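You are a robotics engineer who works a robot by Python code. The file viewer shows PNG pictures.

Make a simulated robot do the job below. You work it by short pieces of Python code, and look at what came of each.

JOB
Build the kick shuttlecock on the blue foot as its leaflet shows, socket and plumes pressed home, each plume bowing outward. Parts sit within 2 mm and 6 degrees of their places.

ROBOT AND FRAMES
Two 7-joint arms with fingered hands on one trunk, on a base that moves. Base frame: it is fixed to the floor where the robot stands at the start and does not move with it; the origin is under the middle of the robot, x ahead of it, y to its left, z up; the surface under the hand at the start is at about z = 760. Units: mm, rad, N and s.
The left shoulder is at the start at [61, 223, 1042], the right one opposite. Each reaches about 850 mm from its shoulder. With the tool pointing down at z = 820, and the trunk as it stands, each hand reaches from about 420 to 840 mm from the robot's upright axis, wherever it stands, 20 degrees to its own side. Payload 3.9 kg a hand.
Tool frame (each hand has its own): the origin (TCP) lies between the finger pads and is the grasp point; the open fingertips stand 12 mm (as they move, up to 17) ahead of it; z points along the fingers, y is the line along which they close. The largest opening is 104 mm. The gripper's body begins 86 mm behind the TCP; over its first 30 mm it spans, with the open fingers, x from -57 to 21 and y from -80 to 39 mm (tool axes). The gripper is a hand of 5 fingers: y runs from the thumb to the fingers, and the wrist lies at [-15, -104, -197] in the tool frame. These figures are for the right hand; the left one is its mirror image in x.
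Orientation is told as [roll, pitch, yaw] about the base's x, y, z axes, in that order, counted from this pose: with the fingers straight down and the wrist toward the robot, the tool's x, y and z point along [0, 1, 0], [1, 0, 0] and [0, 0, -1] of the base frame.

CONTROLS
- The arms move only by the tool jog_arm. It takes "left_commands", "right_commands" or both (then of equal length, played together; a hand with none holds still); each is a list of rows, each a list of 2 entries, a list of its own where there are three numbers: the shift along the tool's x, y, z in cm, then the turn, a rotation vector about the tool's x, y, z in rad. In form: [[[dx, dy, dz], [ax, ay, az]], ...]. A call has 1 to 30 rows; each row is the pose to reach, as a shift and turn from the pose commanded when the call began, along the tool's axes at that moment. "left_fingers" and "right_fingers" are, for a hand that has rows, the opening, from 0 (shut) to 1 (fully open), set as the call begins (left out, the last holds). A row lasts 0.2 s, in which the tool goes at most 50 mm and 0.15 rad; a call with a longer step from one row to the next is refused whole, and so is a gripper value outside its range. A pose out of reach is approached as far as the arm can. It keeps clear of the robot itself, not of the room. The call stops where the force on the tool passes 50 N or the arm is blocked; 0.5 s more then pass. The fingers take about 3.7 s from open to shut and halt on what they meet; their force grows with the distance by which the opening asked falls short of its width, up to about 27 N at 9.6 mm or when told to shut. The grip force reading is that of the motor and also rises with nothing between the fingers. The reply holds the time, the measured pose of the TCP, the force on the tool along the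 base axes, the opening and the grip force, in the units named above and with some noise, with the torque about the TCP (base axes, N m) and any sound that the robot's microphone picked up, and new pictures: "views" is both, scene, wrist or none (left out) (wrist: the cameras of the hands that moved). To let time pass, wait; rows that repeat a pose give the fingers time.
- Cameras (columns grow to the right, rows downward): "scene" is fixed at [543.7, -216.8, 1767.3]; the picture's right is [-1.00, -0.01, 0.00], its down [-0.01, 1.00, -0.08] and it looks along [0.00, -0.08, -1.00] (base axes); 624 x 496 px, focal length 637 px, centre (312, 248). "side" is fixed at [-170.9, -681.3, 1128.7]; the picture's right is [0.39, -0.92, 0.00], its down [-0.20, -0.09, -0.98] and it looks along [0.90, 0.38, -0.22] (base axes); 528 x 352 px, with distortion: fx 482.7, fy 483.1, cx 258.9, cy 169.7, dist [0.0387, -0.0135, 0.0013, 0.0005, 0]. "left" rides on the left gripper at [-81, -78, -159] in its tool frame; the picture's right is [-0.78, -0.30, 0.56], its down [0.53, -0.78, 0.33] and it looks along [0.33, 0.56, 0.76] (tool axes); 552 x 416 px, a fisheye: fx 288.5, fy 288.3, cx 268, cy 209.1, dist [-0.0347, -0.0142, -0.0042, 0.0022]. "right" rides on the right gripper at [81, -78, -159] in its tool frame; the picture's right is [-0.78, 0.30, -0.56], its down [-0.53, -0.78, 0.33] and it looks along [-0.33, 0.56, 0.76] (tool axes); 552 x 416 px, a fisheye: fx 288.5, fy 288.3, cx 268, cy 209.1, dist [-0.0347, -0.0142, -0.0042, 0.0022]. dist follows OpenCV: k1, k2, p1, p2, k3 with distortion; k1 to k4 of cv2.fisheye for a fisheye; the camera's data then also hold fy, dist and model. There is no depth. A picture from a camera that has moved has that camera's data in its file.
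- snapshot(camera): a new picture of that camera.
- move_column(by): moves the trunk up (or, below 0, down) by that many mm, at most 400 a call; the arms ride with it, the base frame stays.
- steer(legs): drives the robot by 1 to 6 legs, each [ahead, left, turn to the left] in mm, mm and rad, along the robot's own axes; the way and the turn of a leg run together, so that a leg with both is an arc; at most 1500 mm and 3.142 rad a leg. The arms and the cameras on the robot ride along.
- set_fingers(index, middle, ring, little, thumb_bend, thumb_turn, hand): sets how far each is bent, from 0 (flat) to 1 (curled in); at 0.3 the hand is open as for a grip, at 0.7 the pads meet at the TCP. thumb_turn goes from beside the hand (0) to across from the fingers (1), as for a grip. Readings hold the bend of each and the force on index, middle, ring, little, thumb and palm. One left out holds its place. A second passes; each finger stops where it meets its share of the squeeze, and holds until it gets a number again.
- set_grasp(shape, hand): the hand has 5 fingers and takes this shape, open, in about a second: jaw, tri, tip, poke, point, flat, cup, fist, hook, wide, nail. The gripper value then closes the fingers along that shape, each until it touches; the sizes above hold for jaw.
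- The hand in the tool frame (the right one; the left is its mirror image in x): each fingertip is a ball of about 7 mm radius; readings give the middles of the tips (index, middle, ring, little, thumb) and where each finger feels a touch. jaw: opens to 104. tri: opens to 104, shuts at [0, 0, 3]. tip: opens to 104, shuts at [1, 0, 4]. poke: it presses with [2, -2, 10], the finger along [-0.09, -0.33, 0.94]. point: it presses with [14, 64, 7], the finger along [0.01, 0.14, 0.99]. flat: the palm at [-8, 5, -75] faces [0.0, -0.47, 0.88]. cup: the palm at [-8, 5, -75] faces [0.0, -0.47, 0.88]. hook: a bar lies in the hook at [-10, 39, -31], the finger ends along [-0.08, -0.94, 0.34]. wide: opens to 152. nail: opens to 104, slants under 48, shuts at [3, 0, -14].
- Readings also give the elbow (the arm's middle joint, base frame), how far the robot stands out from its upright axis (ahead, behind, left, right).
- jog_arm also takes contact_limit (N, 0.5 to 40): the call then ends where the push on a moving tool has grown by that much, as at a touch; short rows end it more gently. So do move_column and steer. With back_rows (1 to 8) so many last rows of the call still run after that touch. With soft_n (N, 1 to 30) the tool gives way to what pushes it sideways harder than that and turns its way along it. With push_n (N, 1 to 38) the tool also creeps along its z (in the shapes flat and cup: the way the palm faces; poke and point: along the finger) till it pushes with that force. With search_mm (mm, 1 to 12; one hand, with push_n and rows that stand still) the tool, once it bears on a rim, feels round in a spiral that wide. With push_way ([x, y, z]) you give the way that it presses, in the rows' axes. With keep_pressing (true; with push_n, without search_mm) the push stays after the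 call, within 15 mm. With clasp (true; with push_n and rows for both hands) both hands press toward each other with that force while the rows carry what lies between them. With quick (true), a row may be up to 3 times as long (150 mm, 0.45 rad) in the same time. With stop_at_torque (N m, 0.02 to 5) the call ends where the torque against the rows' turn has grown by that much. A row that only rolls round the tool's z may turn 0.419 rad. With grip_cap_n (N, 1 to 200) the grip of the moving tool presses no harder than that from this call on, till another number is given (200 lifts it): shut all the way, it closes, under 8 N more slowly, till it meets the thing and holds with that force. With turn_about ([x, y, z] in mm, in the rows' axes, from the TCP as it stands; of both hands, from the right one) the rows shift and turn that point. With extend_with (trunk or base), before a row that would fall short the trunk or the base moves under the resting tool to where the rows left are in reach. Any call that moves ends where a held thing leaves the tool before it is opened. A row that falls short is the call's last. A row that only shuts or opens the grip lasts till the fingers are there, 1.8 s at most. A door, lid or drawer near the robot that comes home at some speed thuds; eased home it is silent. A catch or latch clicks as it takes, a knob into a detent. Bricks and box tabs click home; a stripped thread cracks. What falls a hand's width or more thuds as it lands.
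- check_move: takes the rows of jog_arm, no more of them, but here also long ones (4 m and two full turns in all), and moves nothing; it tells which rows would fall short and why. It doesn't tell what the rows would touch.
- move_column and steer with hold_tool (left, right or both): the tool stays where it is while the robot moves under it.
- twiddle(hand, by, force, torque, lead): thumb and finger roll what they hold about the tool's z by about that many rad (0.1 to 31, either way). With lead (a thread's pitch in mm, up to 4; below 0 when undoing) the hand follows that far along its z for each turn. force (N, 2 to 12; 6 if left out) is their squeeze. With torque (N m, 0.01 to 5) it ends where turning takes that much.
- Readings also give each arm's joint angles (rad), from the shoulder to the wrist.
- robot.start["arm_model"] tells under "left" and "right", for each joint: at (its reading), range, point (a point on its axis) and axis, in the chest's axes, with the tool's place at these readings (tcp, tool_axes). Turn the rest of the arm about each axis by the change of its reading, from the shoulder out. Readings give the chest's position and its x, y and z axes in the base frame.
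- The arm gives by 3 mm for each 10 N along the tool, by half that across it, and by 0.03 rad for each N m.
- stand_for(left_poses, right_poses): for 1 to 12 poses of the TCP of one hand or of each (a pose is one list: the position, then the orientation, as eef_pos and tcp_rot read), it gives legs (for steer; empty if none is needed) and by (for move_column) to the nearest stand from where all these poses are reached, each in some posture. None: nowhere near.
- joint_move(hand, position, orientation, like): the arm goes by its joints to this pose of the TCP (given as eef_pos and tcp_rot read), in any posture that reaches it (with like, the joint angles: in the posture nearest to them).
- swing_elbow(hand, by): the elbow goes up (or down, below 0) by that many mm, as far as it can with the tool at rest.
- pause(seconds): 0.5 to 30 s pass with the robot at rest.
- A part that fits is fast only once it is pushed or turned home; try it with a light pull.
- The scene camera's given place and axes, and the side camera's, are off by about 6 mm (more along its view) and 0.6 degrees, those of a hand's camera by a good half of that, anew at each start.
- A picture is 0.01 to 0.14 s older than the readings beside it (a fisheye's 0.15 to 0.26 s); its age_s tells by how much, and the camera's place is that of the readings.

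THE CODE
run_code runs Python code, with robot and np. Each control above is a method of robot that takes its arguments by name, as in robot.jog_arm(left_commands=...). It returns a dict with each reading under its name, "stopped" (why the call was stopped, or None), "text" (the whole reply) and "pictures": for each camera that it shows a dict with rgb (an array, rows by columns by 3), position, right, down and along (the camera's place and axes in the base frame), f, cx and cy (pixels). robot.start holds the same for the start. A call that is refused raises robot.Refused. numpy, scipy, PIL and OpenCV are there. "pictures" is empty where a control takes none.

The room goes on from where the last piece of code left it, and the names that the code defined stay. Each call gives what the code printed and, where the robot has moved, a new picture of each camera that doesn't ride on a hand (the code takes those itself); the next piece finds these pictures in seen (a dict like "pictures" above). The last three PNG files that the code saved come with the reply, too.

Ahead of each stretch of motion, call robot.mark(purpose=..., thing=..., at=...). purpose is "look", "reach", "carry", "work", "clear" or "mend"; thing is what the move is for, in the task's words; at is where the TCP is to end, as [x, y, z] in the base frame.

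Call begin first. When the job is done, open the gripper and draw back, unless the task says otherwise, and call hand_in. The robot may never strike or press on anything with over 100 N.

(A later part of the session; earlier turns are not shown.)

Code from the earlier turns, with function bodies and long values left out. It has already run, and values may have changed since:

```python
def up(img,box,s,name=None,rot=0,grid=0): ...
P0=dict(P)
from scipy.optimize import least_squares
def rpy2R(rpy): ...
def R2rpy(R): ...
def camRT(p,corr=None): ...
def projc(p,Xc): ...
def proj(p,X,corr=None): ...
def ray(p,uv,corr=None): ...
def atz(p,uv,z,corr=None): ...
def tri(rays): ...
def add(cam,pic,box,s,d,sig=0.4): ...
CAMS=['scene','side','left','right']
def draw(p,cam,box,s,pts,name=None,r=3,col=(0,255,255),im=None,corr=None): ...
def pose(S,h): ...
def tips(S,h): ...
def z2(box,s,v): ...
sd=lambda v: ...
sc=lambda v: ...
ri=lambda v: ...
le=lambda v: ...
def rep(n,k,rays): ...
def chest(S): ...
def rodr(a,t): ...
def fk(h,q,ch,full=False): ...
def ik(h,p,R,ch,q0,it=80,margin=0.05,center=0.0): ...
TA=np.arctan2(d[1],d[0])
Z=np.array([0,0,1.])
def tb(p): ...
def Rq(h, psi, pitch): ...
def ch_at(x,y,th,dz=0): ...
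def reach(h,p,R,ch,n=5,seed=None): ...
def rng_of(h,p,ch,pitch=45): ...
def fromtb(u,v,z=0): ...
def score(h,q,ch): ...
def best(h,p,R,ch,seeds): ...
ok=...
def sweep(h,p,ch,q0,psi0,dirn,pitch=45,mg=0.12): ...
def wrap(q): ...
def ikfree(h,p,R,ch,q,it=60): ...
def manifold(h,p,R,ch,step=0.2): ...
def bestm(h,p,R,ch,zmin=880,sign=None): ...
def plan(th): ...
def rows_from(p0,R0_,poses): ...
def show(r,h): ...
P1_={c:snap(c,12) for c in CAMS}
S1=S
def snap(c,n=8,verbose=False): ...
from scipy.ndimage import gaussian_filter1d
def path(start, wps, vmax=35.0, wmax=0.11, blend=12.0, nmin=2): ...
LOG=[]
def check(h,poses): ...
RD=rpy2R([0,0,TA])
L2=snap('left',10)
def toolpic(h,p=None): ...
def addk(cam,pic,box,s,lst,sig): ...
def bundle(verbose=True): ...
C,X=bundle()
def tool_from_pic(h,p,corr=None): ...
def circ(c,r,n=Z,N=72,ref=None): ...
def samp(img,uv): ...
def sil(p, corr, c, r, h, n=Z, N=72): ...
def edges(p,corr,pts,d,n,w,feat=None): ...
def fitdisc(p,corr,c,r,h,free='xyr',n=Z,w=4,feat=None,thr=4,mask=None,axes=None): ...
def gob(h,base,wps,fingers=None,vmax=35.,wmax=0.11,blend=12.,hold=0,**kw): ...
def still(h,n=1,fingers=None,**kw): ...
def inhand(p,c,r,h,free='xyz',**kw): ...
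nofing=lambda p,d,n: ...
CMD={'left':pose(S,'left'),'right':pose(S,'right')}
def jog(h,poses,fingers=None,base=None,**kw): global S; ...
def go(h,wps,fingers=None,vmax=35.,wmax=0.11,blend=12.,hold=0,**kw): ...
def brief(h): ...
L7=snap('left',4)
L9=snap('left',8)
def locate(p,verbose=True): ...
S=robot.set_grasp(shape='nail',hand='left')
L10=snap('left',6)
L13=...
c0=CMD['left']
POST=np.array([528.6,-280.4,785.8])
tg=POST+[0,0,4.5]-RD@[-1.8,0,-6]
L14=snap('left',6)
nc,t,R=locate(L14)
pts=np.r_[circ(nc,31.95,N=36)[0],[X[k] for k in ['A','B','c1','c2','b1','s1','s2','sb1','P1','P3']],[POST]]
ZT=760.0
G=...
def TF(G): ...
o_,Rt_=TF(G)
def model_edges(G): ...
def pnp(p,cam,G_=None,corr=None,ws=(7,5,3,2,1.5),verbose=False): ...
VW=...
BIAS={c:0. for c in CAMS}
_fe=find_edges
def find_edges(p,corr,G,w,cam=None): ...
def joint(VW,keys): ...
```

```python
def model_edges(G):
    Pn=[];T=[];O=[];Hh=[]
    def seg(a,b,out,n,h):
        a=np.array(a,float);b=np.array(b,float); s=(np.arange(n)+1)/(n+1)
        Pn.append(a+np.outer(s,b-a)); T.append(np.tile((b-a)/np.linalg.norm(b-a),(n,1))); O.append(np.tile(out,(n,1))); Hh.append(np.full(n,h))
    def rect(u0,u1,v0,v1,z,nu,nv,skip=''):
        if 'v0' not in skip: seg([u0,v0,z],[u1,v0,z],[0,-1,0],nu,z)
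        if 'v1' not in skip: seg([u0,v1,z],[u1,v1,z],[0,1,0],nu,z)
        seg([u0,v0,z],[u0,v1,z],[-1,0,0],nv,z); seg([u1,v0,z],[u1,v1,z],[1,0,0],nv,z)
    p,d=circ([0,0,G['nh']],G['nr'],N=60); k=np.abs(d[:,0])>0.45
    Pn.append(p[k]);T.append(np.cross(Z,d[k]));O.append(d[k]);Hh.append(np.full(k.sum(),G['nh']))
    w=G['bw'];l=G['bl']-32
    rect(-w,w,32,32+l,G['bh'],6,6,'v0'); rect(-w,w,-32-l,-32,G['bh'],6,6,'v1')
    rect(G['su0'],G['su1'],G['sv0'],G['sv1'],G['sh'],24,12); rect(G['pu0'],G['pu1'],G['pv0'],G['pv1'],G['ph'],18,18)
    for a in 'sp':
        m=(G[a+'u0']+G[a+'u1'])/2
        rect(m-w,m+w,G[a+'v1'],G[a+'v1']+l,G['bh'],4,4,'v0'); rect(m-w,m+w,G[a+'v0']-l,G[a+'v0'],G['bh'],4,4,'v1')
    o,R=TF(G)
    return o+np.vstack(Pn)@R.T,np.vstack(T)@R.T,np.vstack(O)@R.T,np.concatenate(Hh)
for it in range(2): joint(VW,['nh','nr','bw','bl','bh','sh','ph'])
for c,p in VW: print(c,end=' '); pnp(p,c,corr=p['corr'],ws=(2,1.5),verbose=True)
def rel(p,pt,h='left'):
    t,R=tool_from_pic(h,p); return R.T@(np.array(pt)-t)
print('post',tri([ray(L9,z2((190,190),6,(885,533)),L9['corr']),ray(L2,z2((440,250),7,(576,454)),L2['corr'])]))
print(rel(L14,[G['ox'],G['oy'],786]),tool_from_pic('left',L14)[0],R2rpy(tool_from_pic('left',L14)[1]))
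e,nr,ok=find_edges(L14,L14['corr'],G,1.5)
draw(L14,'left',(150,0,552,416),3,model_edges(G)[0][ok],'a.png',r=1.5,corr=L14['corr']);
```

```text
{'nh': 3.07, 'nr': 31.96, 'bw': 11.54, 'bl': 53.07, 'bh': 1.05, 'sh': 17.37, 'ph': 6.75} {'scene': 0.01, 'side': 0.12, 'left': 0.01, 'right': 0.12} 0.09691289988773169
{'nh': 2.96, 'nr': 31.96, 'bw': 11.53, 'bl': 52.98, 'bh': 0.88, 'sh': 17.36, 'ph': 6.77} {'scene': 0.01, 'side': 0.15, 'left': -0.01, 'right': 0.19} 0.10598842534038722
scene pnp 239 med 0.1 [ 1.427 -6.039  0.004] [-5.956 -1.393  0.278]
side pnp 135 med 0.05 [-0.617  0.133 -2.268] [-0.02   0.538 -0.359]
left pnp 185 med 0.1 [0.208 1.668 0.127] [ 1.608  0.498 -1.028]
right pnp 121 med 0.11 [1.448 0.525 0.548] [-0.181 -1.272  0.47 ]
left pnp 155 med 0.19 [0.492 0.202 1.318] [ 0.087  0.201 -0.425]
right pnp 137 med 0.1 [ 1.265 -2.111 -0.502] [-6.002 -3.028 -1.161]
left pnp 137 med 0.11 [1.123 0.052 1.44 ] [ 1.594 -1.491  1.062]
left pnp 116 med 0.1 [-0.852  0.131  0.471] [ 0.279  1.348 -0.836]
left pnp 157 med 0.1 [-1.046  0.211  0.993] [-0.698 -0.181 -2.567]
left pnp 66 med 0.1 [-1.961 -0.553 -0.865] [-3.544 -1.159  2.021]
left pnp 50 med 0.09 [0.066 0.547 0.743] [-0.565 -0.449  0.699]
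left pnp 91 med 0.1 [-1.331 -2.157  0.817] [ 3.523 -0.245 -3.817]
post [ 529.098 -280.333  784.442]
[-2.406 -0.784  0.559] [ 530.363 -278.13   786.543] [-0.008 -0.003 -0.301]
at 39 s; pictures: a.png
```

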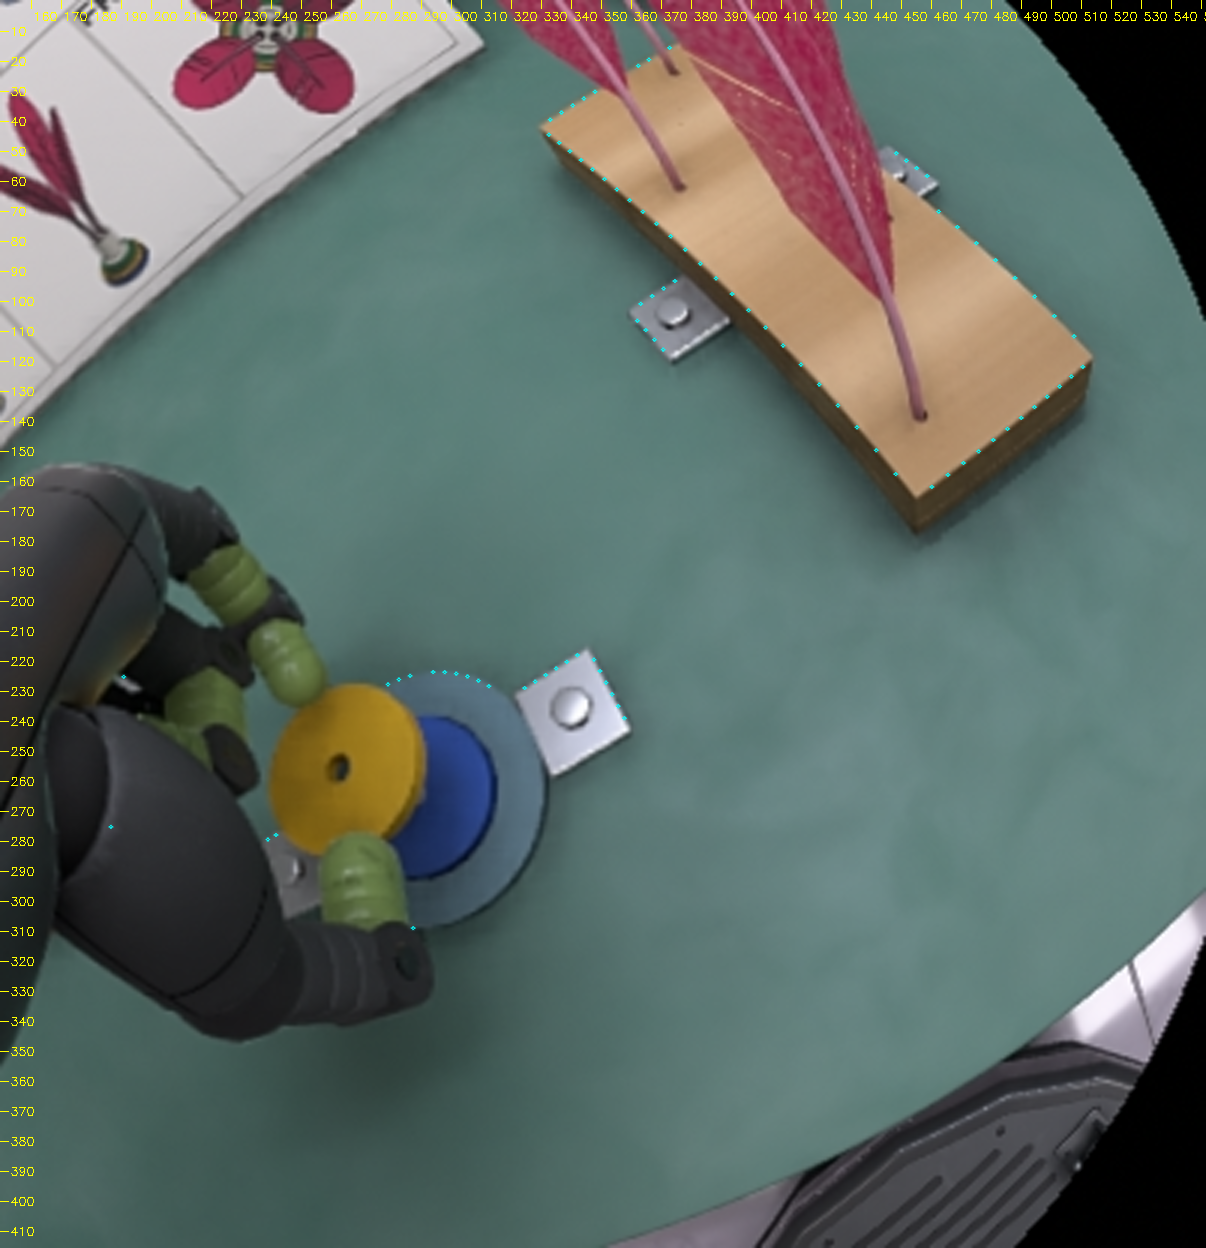

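```python
POST=np.array([529.0,-280.25,784.5])
def own(uv,z,h='left'): return atz(toolpic(h),uv,z,C[h])
hole=own(z2((190,190),6,(437,395)),-10); print(hole)
b=tool_from_pic('left',L14); d=POST-(b[0]+b[1]@hole); print(d)
ps=[(b[0]+[d[0],d[1],-dz],b[1]) for dz in (2,5,8,11,14,18,22,25,28)]
jog('left',ps,base=b,contact_limit=3); brief('left')
L15=snap('left',4); L15['cam']='left'; pnp(L15,'left',verbose=True); print(tool_from_pic('left',L15)[0],rel(L15,POST))
up(L15['rgb'],(190,190,390,360),5,'a.png',grid=10);
```

```text
[ -2.365  -0.116 -10.   ]
[ -0.543   0.019 -12.061]
t 40.3 stop: stopped in row 5 (left hand): the force on the tool changed by as much as was asked; the commanded pose now lies on the row's line, as far along as the tool got | pos [527.9, -281.2, 778.5] rot [-0.006, 0.001, -0.304] err [0. 0. 0.] [0. 0. 0.] F [0.2, -0.4, -0.2] w 32.3 g 4.7 ff [5.0, 0.0, 0.1, 0.0, 5.0, 0.0] elbow [404.0, 73.1, 978.6]
   q [1.553, 0.185, -1.553, 1.726, 0.759, -1.375, 1.3] tips [[-1.7, 22.8, -14.5], [9.1, -1.9, -56.8], [-1.8, -24.2, -14.7]] {'left_touch': [[-1.1, 18.4, -8.1], None, None, None, [0.4, -18.3, -8.8]], 'stopped in row 5 (left hand)': "the force on the tool changed by as much as was asked; the commanded pose now lies on the row's line, as far along as the tool got"}
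pnp 93 med 0.08 [-0.605  0.39   2.527] [ 3.727  2.507 -4.184]
[ 527.812 -279.596  776.839] [-0.345  1.337 -7.656]
at 40 s; pictures: scene, side, a.png
```

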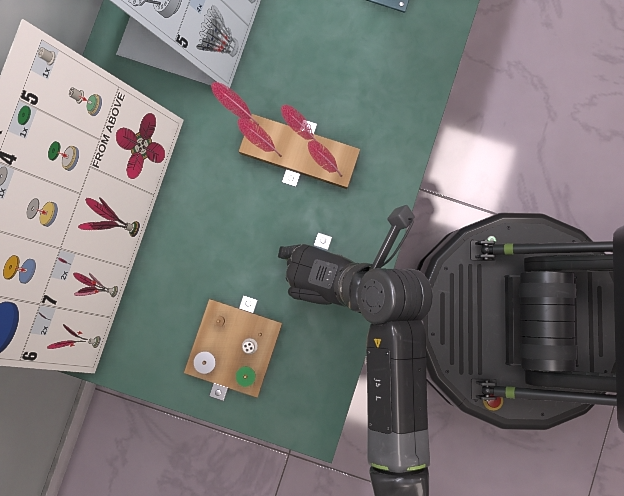

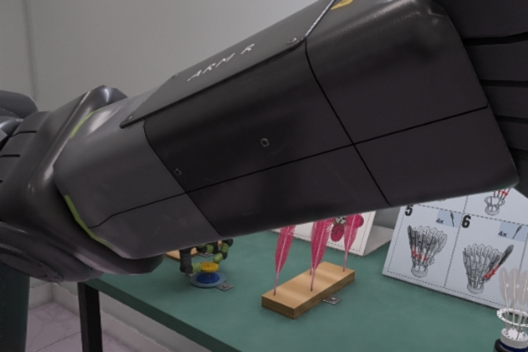

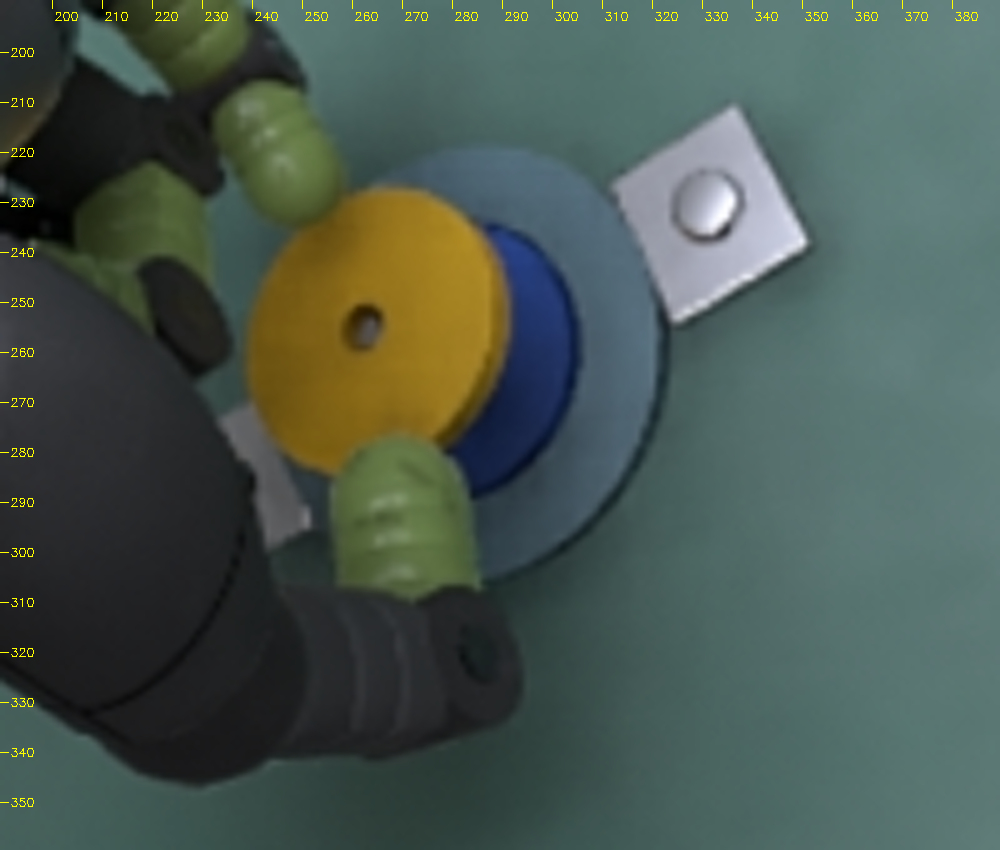

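```python
for l in LOG[-3:]:
    s_=l[0]; print(fk('left',s_['left_joint angles'],chest(S1))[0],s_['left_eef_pos'],s_['chest position'],s_['chest axes'][0])
b=tool_from_pic('left',L15); d=POST-(b[0]+b[1]@hole); print(d)
ps=[(b[0]+[d[0]*k,d[1]*k,-dz],b[1]) for k,dz in ((0.7,0),(1,0),(1,1.5),(1,3.5),(1,6),(1,9),(1,12),(1,15),(1,18))]
jog('left',ps,base=b,contact_limit=3); brief('left')
def look(h='left',n=4):
    p=snap(h,n); p['cam']=h; pnp(p,h,verbose=True); t,R=tool_from_pic(h,p); print('tool by picture',t,R2rpy(R)); return p
L16=look(); print(rel(L16,POST))
up(L16['rgb'],(190,190,390,360),5,'a.png',grid=10);
```

```text
[ 699.955 -287.576  772.881] [701.5, -291.7, 770.5] [44.9, -193.9, 1048.3] [0.9837, -0.0025, -0.18]
[ 527.836 -275.359  788.576] [530.3, -279.3, 787.4] [44.6, -193.5, 1047.9] [0.9836, -0.0026, -0.1802]
[ 527.083 -276.614  781.436] [527.9, -281.2, 778.5] [44.6, -193.6, 1047.9] [0.9836, -0.0026, -0.1802]
[ 1.987  1.469 -2.362]
t 42.5 stop: None | pos [529.0, -277.7, 762.6] rot [-0.006, 0.001, -0.304] err [-0.9  2.   2.1] [0. 0. 0.] F [-0.8, -1.3, 1.9] w 32.1 g 4.5 ff [5.2, 0.0, 0.0, 0.0, 5.2, 0.0] elbow [400.4, 72.6, 966.3]
   q [1.524, 0.19, -1.571, 1.712, 0.726, -1.347, 1.299] tips [[-1.7, 22.8, -14.5], [9.1, -1.9, -56.8], [-1.8, -24.2, -14.7]] {'left_touch': [[-0.1, 17.9, -8.2], None, None, None, [0.1, -18.7, -9.5]]}
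pnp 86 med 0.08 [-0.865  0.834  0.316] [ 1.243  4.391 -2.083]
tool by picture [ 530.285 -276.999  761.793] [-0.011 -0.    -0.305]
[ -3.739  -0.243 -22.667]
at 42 s; pictures: scene, side, a.png
```

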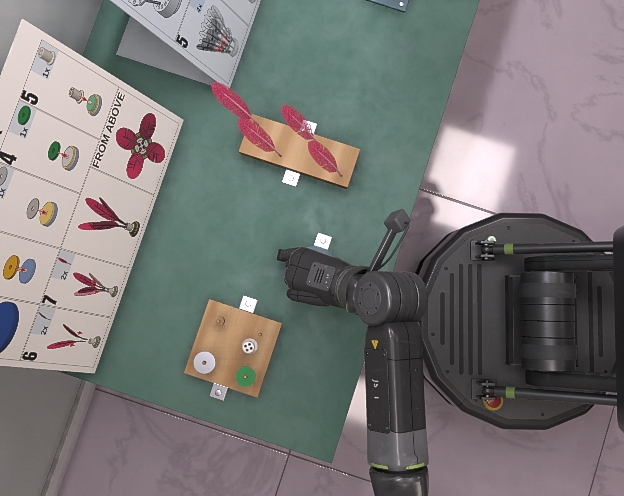

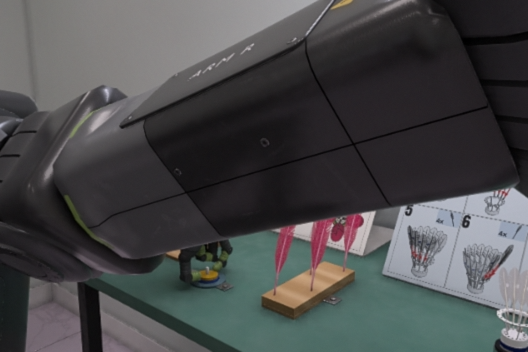

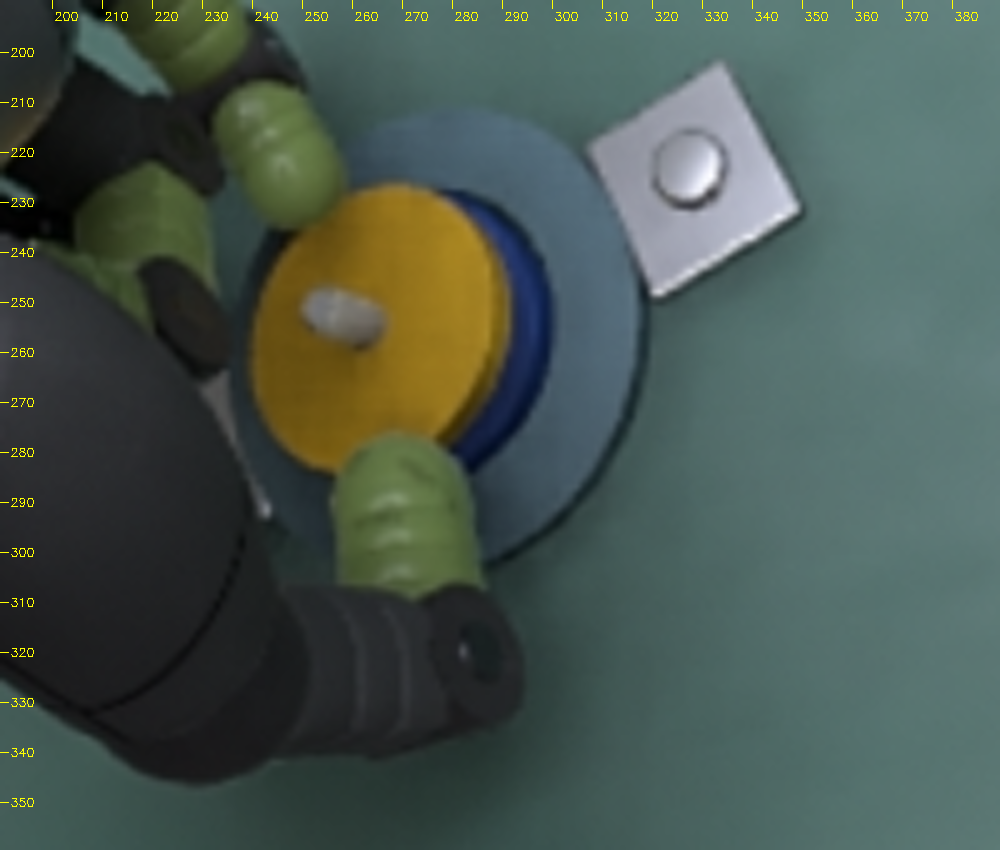

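```python
def RDn(psi): return rpy2R([0,0,TA+np.radians(psi)])
sc0=P0['scene']
GRY=fitdisc(sc0,sc0['corr'],X['gry'],16.5,0,'xy',w=2)['c']; GRN=fitdisc(sc0,sc0['corr'],X['grn'],15,0,'xy',w=2)['c']; print(GRY,GRN)
RW=RDn(-35)
robot.mark(purpose='clear',thing='yellow disc',at=[530,-278,795])
b=tool_from_pic('left',L16); CMD['left']=(b[0]+[0,-1,-1.5],RD)
c0=CMD['left']
jog('left',[c0]*3+[(c0[0]+[0,0,3],RD)],fingers=0.42); brief('left')
robot.mark(purpose='reach',thing='grey washer',at=[695,-129,770])
tg=GRY+[0,0,3]-RW@[-1.8,-0.6,-10]
go('left',[(c0[0]+[0,0,50],RD),(tg+[-5,-5,42],RW),(tg+[0,0,22],RW),(tg,RW)],vmax=28,blend=8); brief('left')
L17=look(n=6); print(rel(L17,GRY)); print(inhand(L17,rel(L17,GRY),16.55,0,'xyz'))
up(L17['rgb'],(190,170,420,380),4,'a.png',grid=10)
up(snap('side',3)['rgb'],(160,230,260,300),8,'b.png');
```

```text
[ 694.743 -129.666  779.578] [ 631.098 -110.158  783.186]
t 44.5 stop: None | pos [531.0, -276.8, 764.1] rot [-0.006, 0.002, -0.304] err [0.7 1.2 0.8] [-5.  4. -0.] F [-0.2, -0.4, 0.1] w 42.9 g 0.0 ff [0.1, 0.0, 0.0, 0.1, 0.0, 0.0] elbow [402.5, 75.6, 971.7]
   q [1.527, 0.19, -1.566, 1.712, 0.733, -1.351, 1.295] tips [[-0.8, 29.1, -14.7], [9.4, -3.7, -47.5], [-0.6, -29.2, -15.1]] {}
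t 47.5 stop: None | pos [697.9, -128.1, 773.1] rot [-0.002, -0.002, -0.912] err [1.4 0.9 0.5] [-3.  0.  3.] F [0.5, 0.4, 0.5] w 42.9 g 0.0 ff [0.0, 0.0, 0.0, 0.0, 0.1, 0.0] elbow [391.2, 129.4, 976.0]
   q [1.529, 0.37, -1.358, 1.033, 1.525, -0.951, -0.332] tips [[-0.8, 29.1, -14.7], [9.4, -3.7, -47.5], [-0.6, -29.2, -15.1]] {}
pnp 105 med 0.11 [-2.507 -3.171 -2.338] [-4.851  4.194  0.594]
tool by picture [ 697.212 -127.832  777.077] [-0.003  0.004 -0.911]
[-3.082 -0.076 -2.491]
{'c': array([-3.686, -0.598, -4.347]), 'r': 16.55, 'h': 0, 'n': array([ 0.,  0., -1.]), 'med': np.float64(0.21), 'N': 69}
at 47 s; pictures: scene, side, a.png, b.png
```

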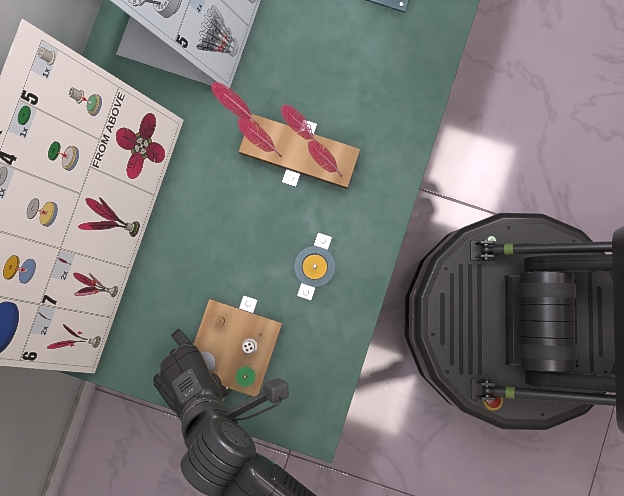

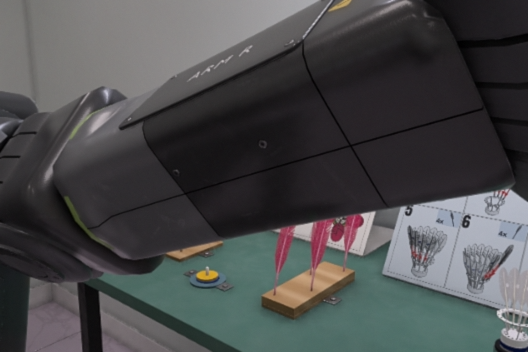

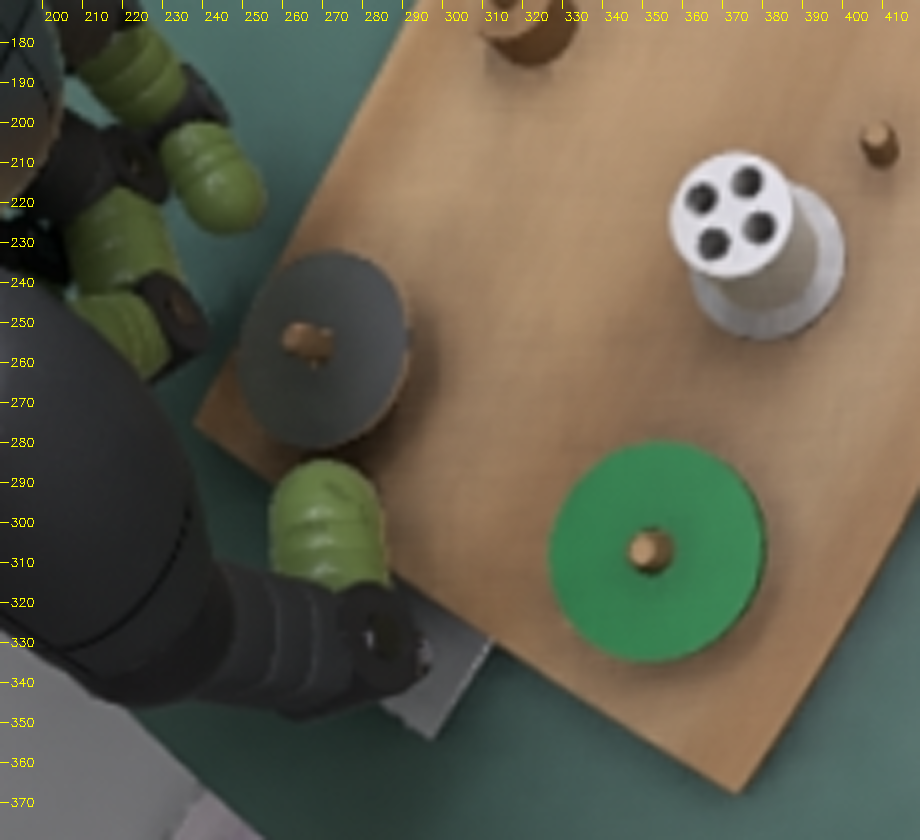

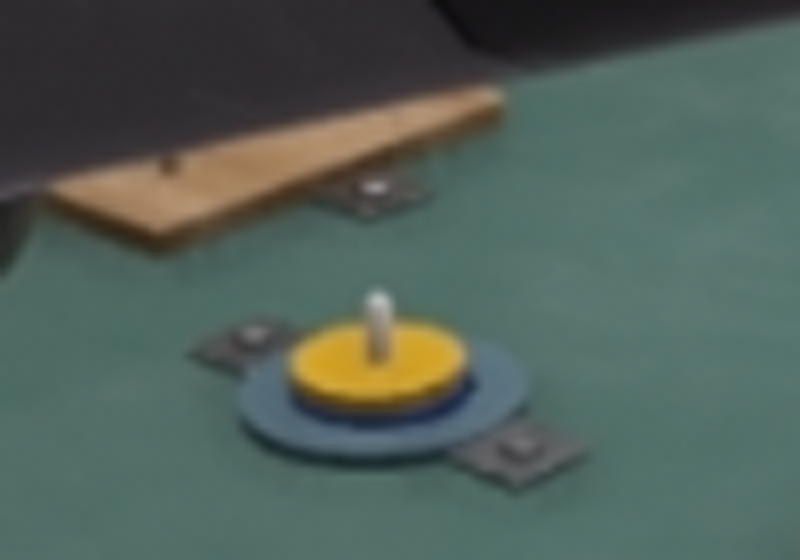

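```python
e,nr,ok=find_edges(L17,L17['corr'],G,1.5)
im=draw(L17,'left',(150,0,552,416),3,model_edges(G)[0][ok],r=1.5,corr=L17['corr'])
draw(L17,'left',(150,0,552,416),3,model_edges(G)[0][~ok],'a.png',r=1.5,corr=L17['corr'],im=im,col=(255,0,0))
print(tool_from_pic('left',L17,C['left'])[0])
for p in (L2,L7,L17):
    print(fitdisc(p,p['corr'],GRN,15,0,'xyz')['c'],fitdisc(p,p['corr'],X['sock'],8.5,0,'xyz',w=3)['c'])
for k,r_ in (('sock',8.5),('grn',15)):
    rs=[]
    for p in (L2,L7,L17,sc0,P1_['left']):
        c=fitdisc(p,p['corr'],X[k],r_,0,'xy',w=3 if p is not sc0 else 1.5)['c']; t=camRT(p,p['corr'])[1]; rs.append((t,(c-t)/np.linalg.norm(c-t)))
    q=tri(rs); print(k,q,[np.linalg.norm(np.cross(q-t,dd)).round(2) for t,dd in rs])
rs=[]
for p in (L17,sc0,P0['left'],P1_['left']):
    c=fitdisc(p,p['corr'],GRY,16.5,1,'xy',w=3)['c']; t=camRT(p,p['corr'])[1]; rs.append((t,(c-t)/np.linalg.norm(c-t)))
q=tri(rs); print(q,[np.linalg.norm(np.cross(q-t,dd)).round(2) for t,dd in rs])
```

```text
[ 697.231 -126.732  773.445]
[ 631.62  -109.666  782.232] [ 627.198 -154.846  791.778]
[ 631.717 -109.341  782.131] [ 626.976 -154.984  792.175]
[ 631.497 -110.151  783.368] [ 627.869 -155.492  790.47 ]
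sock [ 627.273 -154.848  791.992] [np.float64(0.16), np.float64(0.23), np.float64(0.33), np.float64(0.47), np.float64(0.03)]
grn [ 631.273 -110.205  782.383] [np.float64(0.41), np.float64(0.54), np.float64(0.54), np.float64(0.17), np.float64(1.4)]
[ 694.579 -129.695  780.899] [np.float64(0.07), np.float64(0.07), np.float64(0.13), np.float64(0.1)]
at 47 s; pictures: a.png
```

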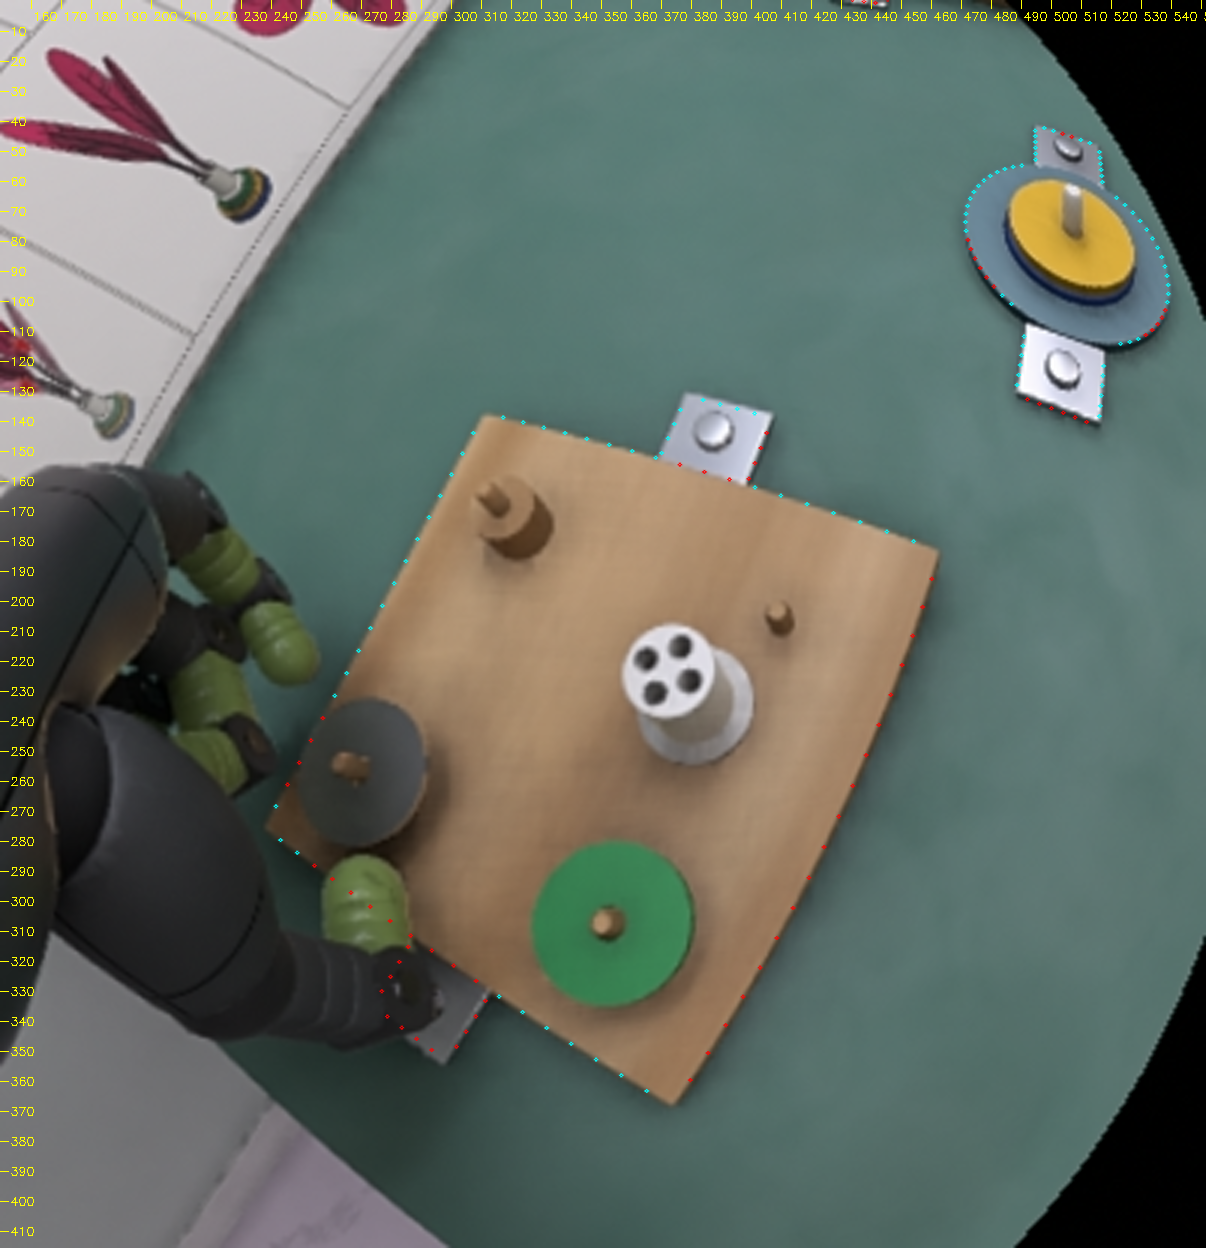

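```python
ZT=759.2
G.update(nh=4,bh=2,sh=18,ph=8,bl2=23.,bl3=23.)
def model_edges(G):
    Pn=[];T=[];O=[];Hh=[]
    def seg(a,b,out,n,h):
        a=np.array(a,float);b=np.array(b,float); s=(np.arange(n)+1)/(n+1)
        Pn.append(a+np.outer(s,b-a)); T.append(np.tile((b-a)/np.linalg.norm(b-a),(n,1))); O.append(np.tile(out,(n,1))); Hh.append(np.full(n,h))
    def rect(u0,u1,v0,v1,z,nu,nv,skip=''):
        if 'v0' not in skip: seg([u0,v0,z],[u1,v0,z],[0,-1,0],nu,z)
        if 'v1' not in skip: seg([u0,v1,z],[u1,v1,z],[0,1,0],nu,z)
        seg([u0,v0,z],[u0,v1,z],[-1,0,0],nv,z); seg([u1,v0,z],[u1,v1,z],[1,0,0],nv,z)
    p,d=circ([0,0,G['nh']],G['nr'],N=60); k=np.abs(d[:,0])>0.45
    Pn.append(p[k]);T.append(np.cross(Z,d[k]));O.append(d[k]);Hh.append(np.full(k.sum(),G['nh']))
    w=G['bw'];l=G['bl']-32
    rect(-w,w,32,32+l,G['bh'],6,6,'v0'); rect(-w,w,-32-l,-32,G['bh'],6,6,'v1')
    rect(G['su0'],G['su1'],G['sv0'],G['sv1'],G['sh'],30,14); rect(G['pu0'],G['pu1'],G['pv0'],G['pv1'],G['ph'],30,30)
    for a,l in (('s',G['bl3']),('p',G['bl2'])):
        m=(G[a+'u0']+G[a+'u1'])/2
        rect(m-w,m+w,G[a+'v1'],G[a+'v1']+l,G['bh'],5,5,'v0'); rect(m-w,m+w,G[a+'v0']-l,G[a+'v0'],G['bh'],5,5,'v1')
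    o,R=TF(G)
    return o+np.vstack(Pn)@R.T,np.vstack(T)@R.T,np.vstack(O)@R.T,np.concatenate(Hh)
def _fe(p,corr,G,w):
    Pn,T,O,Hh=model_edges(G); R,t=camRT(p,corr); uv=proj(p,Pn,corr); Hi,Wi=p['rgb'].shape[:2]
    tg=proj(p,Pn+0.1*T,corr)-uv; nr=np.c_[tg[:,1],-tg[:,0]]; nr/=np.linalg.norm(nr,axis=1)[:,None]
    nr*=np.sign(((proj(p,Pn+0.1*O,corr)-uv)*nr).sum(1))[:,None]
    side=((proj(p,Pn-np.outer(Hh,Z),corr)-uv)*nr).sum(1)
    s=np.arange(-w-2.5,w+2.51,0.1); I=samp(p['rgb'],uv[:,None]+s[None,:,None]*nr[:,None]); Y=I@[.3,.59,.11]
    wood=(Hh>6)&(side<1.0); Y[wood]=I[wood]@[.7,.2,.1]
    g=-gaussian_filter1d(Y,6,axis=1,order=1)*10; g[:,:25]=0; g[:,-25:]=0; k=g.argmax(1); i=np.arange(len(k))
    inn=I[i,np.clip(k-18,0,None)]; out=I[i,np.clip(k+24,None,len(s)-1)]
    fing=lambda c:(c[:,1]>c[:,2]*1.3)&(c[:,1]>c[:,0]*1.03)
    table=(out[:,1]>out[:,0]*1.1)&~fing(out)
    ok=(g.max(1)>4)&(k>25)&(k<len(s)-26)&(uv[:,0]>5)&(uv[:,0]<Wi-5)&(uv[:,1]>5)&(uv[:,1]<Hi-5)&((Pn-t)@R[:,2]>30)&(inn.max(1)>70)&~fing(inn)
    ok&=((side<0.6)&table)|(side>1.5)
    return uv+(s[k]-np.where(side<0.6,np.clip(side,0,1)/2,0))[:,None]*nr,nr,ok
VW+=[('left',L16),('left',L17)]
for c,p in VW: pnp(p,c,corr=p['corr'],ws=(3,2,1.5))
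for it in range(3): joint(VW,['nh','nr','bw','bl','bl2','bl3','sh','ph','pu0','pu1','pv0','pv1','su0','su1','sv0','sv1'])
for c,p in VW: print(c,end=' '); pnp(p,c,corr=p['corr'],ws=(2,1.5),verbose=True)
print(tool_from_pic('left',L17)[0])
def tridisc(ps,c0,r_,h):
    rs=[]
    for p in ps:
        c=fitdisc(p,p['corr'],c0,r_,h,'xy',w=3 if p['cam']=='left' else 1.5)['c']; t=camRT(p,p['corr'])[1]; rs.append((t,(c-t)/np.linalg.norm(c-t)))
    q=tri(rs); print(q,[float(np.linalg.norm(np.cross(q-t,dd)).round(2)) for t,dd in rs]); return q
GRY=tridisc((L17,sc0,P0['left'],P1_['left']),GRY,16.5,1); print(rel(L17,GRY))
GRN=tridisc((L17,sc0,L2,L7),GRN,15,0); SOCK=tridisc((L17,sc0,L2,L7),X['sock'],8.5,0); YEL=tridisc((L2,sc0,P0['left'],P1_['left']),X['yel'],19,0)
print(rel(L7,YEL))
```

```text
{'nh': 3.68, 'nr': 31.93, 'bw': 11.41, 'bl': 52.36, 'bl2': 21.78, 'bl3': 21.45, 'sh': 18.43, 'ph': 7.27, 'pu0': 20.35, 'pu1': 140.01, 'pv0': 100.17, 'pv1': 219.69, 'su0': -10.25, 'su1': 169.84, 'sv0': -196.92, 'sv1': -132.94} {'scene': 0.04, 'side': 0.15, 'left': 0.05, 'right': 0.15} 0.09290961518365282
{'nh': 3.63, 'nr': 31.91, 'bw': 11.39, 'bl': 52.33, 'bl2': 21.69, 'bl3': 21.28, 'sh': 18.34, 'ph': 7.21, 'pu0': 20.33, 'pu1': 140.02, 'pv0': 100.19, 'pv1': 219.73, 'su0': -10.23, 'su1': 169.81, 'sv0': -196.92, 'sv1': -132.94} {'scene': 0.05, 'side': 0.15, 'left': 0.06, 'right': 0.17} 0.07878766128772677
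{'nh': 3.62, 'nr': 31.91, 'bw': 11.39, 'bl': 52.32, 'bl2': 21.68, 'bl3': 21.29, 'sh': 18.34, 'ph': 7.21, 'pu0': 20.34, 'pu1': 140.01, 'pv0': 100.19, 'pv1': 219.72, 'su0': -10.22, 'su1': 169.82, 'sv0': -196.93, 'sv1': -132.95} {'scene': 0.05, 'side': 0.15, 'left': 0.06, 'right': 0.18} 0.07258847095196157
scene pnp 307 med 0.1 [ 2.871 -5.849  0.79 ] [-5.798 -2.793  1.329]
side pnp 205 med 0.05 [-1.621  0.47  -1.428] [ 0.152  1.342 -1.555]
left pnp 271 med 0.08 [0.6   2.956 0.681] [ 3.591  0.685 -2.647]
right pnp 191 med 0.12 [ 1.037 -2.074  0.126] [-5.18  -0.651 -0.446]
left pnp 235 med 0.12 [-0.557  1.117  1.935] [ 1.851  2.895 -0.784]
right pnp 192 med 0.08 [ 0.929 -2.493 -0.983] [-6.573 -2.324 -1.759]
left pnp 186 med 0.12 [0.462 0.024 2.11 ] [1.171 2.27  0.982]
left pnp 162 med 0.13 [-1.328  0.093  0.983] [ 0.145  4.725 -0.837]
left pnp 187 med 0.06 [-1.475  0.772  1.201] [ 1.314  1.636 -2.767]
left pnp 97 med 0.06 [-2.497  0.393 -0.85 ] [0.19  0.898 0.182]
left pnp 77 med 0.07 [-0.972  0.871  1.199] [-0.266  5.404  0.23 ]
left pnp 122 med 0.07 [-2.349 -2.034  0.502] [ 3.748  2.115 -1.958]
left pnp 108 med 0.07 [-1.085  0.549 -0.871] [-1.027  1.21   0.513]
left pnp 145 med 0.07 [-2.686 -2.117 -1.402] [ 0.014  6.273 -0.897]
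[ 697.66  -128.034  776.044]
[ 694.714 -129.827  780.288] [0.11, 0.11, 0.17, 0.21]
[-3.455 -0.387 -4.221]
[ 631.525 -110.332  782.86 ] [0.25, 0.35, 0.08, 0.09]
[ 627.476 -154.868  791.71 ] [0.25, 0.28, 0.08, 0.19]
[ 674.987 -192.832  782.612] [0.06, 0.14, 0.17, 0.15]
[ 0.278 -0.235  2.302]
at 47 s; pictures: none, as the robot has not moved
```

```python
L18=look(n=6); print(L18['age_s'],np.abs(L18['rgb'].astype(int)-L17['rgb']).mean(),rel(L18,GRY),tool_from_pic('left',L18,C['left'])[0])
print(fk('left',S['left_joint angles'],chest(S))[0])
```

```text
pnp 146 med 0.07 [-2.665 -2.092 -1.428] [ 0.106  6.154 -0.955]
tool by picture [ 697.645 -128.022  776.058] [-0.007  0.001 -0.913]
0.195 5.0186109369193606 [-3.451 -0.367 -4.207] [ 697.231 -126.732  773.445]
[ 697.784 -126.791  774.276]
at 47 s; pictures: none, as the robot has not moved
```

```python
S=robot.pause(seconds=0.5); brief('left')
L18=look(n=6); print(L18['age_s'],np.abs(L18['rgb'].astype(int)-L17['rgb']).mean(),rel(L18,GRY),tool_from_pic('left',L18,C['left'])[0])
```

```text
t 48.0 stop: None | pos [697.9, -128.1, 773.1] rot [0.0, -0.002, -0.912] err [1.4 0.9 0.5] [-2. -1.  3.] F [0.2, -0.1, 0.2] w 42.9 g 0.1 ff [0.1, 0.0, 0.1, 0.0, 0.1, 0.0] elbow [391.2, 129.4, 976.0]
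   q [1.529, 0.372, -1.36, 1.033, 1.524, -0.951, -0.33] tips [[-0.8, 29.1, -14.7], [9.4, -3.7, -47.5], [-0.6, -29.2, -15.1]] {'left_mean force': [0.4, 0.04, -0.08], 'right_mean force': [-0.01, -0.04, -0.21]}
pnp 138 med 0.08 [ 0.201 -0.678  1.606] [-0.536  4.125 -0.899]
tool by picture [ 697.337 -127.932  771.844] [-0.004  0.    -0.912]
0.204 6.977606198903754 [-3.266 -0.113 -8.432] [ 697.153 -126.77   773.418]
at 48 s; pictures: scene, side
```

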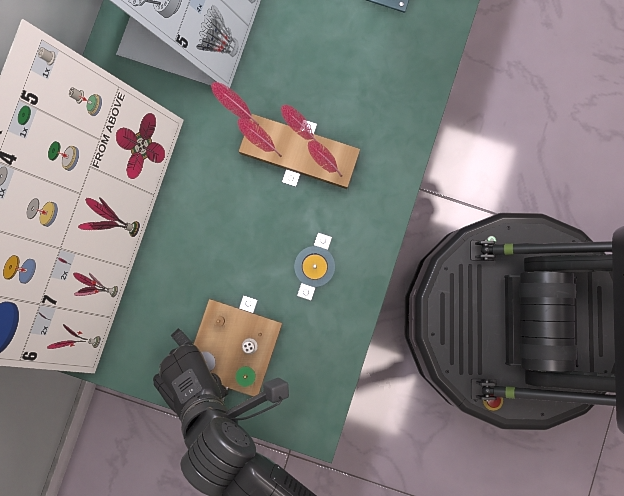

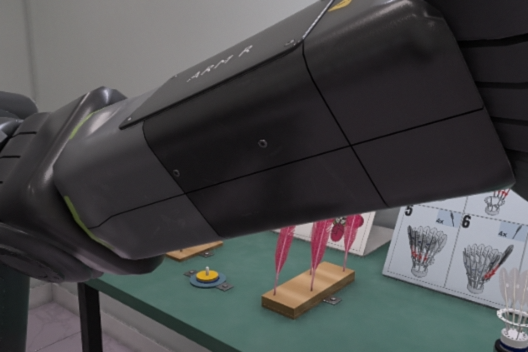

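```python
c0=CMD['left']; tg=(c0[0]+c0[1]@[-1.7,0.4,1.4],c0[1])
jog('left',[tg]*7,fingers=0.0,grip_cap_n=4); brief('left')
L19=look(n=4); print(rel(L19,GRY)); print(inhand(L19,rel(L19,GRY),16.55,1,'xyab'))
up(L19['rgb'],(190,170,370,350),5,'a.png',grid=10);
```

```text
t 49.7 stop: None | pos [697.1, -129.0, 771.7] rot [-0.002, 0.0, -0.909] err [1.7 1.4 0.5] [-1.  2.  6.] F [1.0, 0.6, 0.9] w 26.0 g 4.0 ff [4.6, 0.0, 0.0, 0.1, 4.2, 0.1] elbow [392.1, 133.1, 974.9]
   q [1.525, 0.372, -1.36, 1.038, 1.52, -0.948, -0.325] tips [[-2.6, 20.0, -12.0], [9.7, -3.1, -54.4], [-1.9, -21.5, -15.1]] {'left_mean force': [0.64, -0.5, 0.26], 'left_touch': [[-1.6, 15.5, -6.7], None, None, None, [-3.1, -15.8, -13.8]], 'right_mean force': [0.06, -0.09, -0.11]}
pnp 141 med 0.12 [0.207 0.327 0.074] [-0.514  3.366 -0.725]
tool by picture [ 696.634 -128.996  770.418] [-0.003  0.001 -0.911]
[-2.058 -0.525 -9.863]
{'c': array([-1.601,  0.295, -9.863]), 'r': 16.55, 'h': 1, 'n': array([-0.015,  0.188, -0.982]), 'med': np.float64(0.21), 'N': 66}
at 50 s; pictures: scene, side, a.png
```

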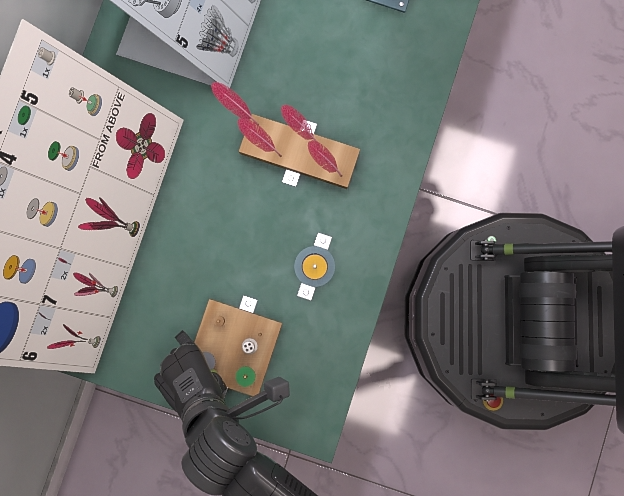

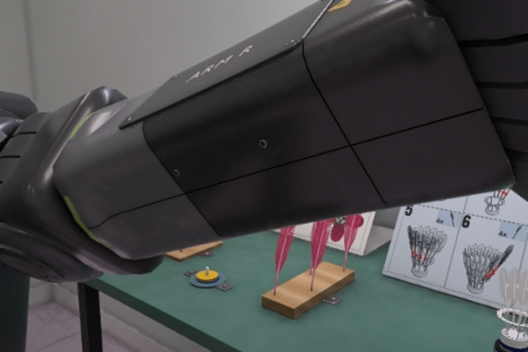

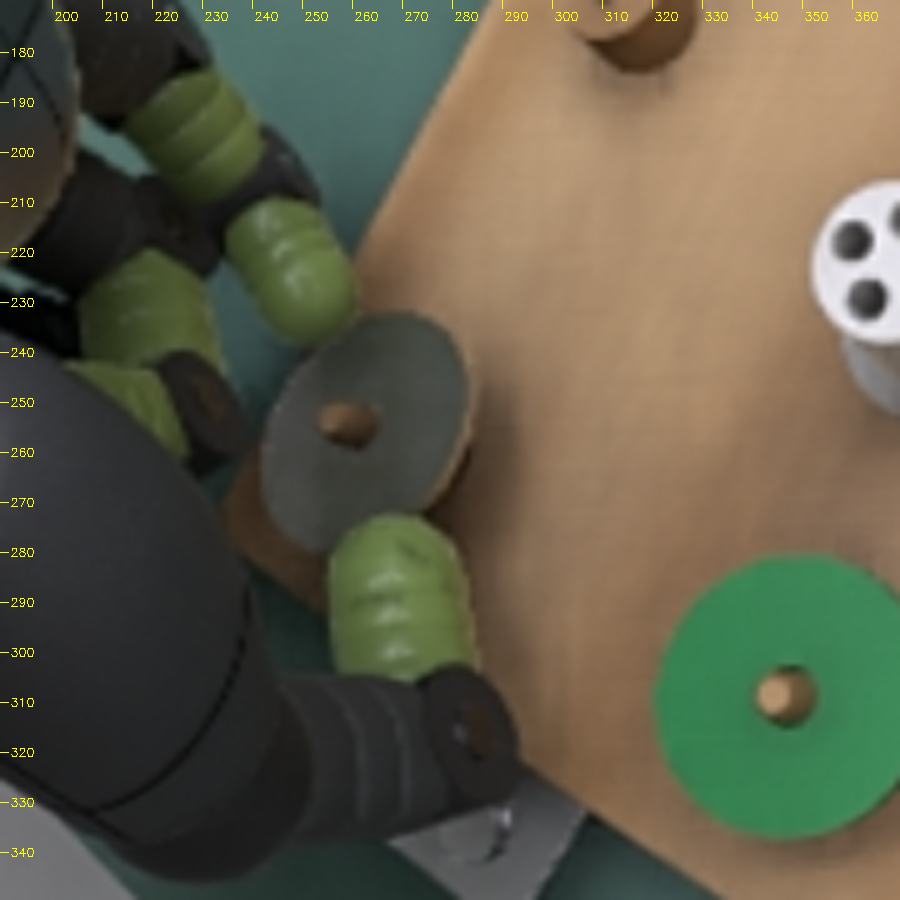

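```python
robot.mark(purpose='mend',thing='grey washer',at=[697,-129,772])
c0=CMD['left']; tg=(c0[0]+[0,0,1.6],c0[1])
jog('left',[tg]*4,fingers=0.36); brief('left')
L20=look(n=4); print(rel(L20,GRY)); print(inhand(L20,rel(L20,GRY),16.55,1,'xyab'))
up(L20['rgb'],(190,170,370,350),4,'a.png',grid=10);
```

```text
t 51.0 stop: None | pos [696.7, -129.0, 773.2] rot [-0.001, -0.002, -0.91] err [1.3 1.4 0.4] [-2. -0.  5.] F [-0.7, 0.3, 0.7] w 37.7 g 0.1 ff [0.0, 0.0, 0.0, 0.1, 0.0, 0.0] elbow [390.2, 132.2, 977.2]
   q [1.529, 0.374, -1.358, 1.042, 1.52, -0.951, -0.323] tips [[-1.3, 25.5, -14.5], [8.7, -3.6, -47.9], [-0.9, -28.0, -15.2]] {'left_mean force': [-0.01, -0.05, -0.04], 'right_mean force': [0.03, 0.0, 0.3]}
pnp 143 med 0.12 [-1.174  1.038  0.817] [-0.112  4.074 -0.261]
tool by picture [ 696.341 -128.722  772.409] [-0.003  0.001 -0.911]
[-1.99  -0.133 -7.872]
{'c': array([-2.671, -0.531, -7.872]), 'r': 16.55, 'h': 1, 'n': array([ 0.004, -0.026, -1.   ]), 'med': np.float64(0.26), 'N': 69}
at 51 s; pictures: scene, side, a.png
```

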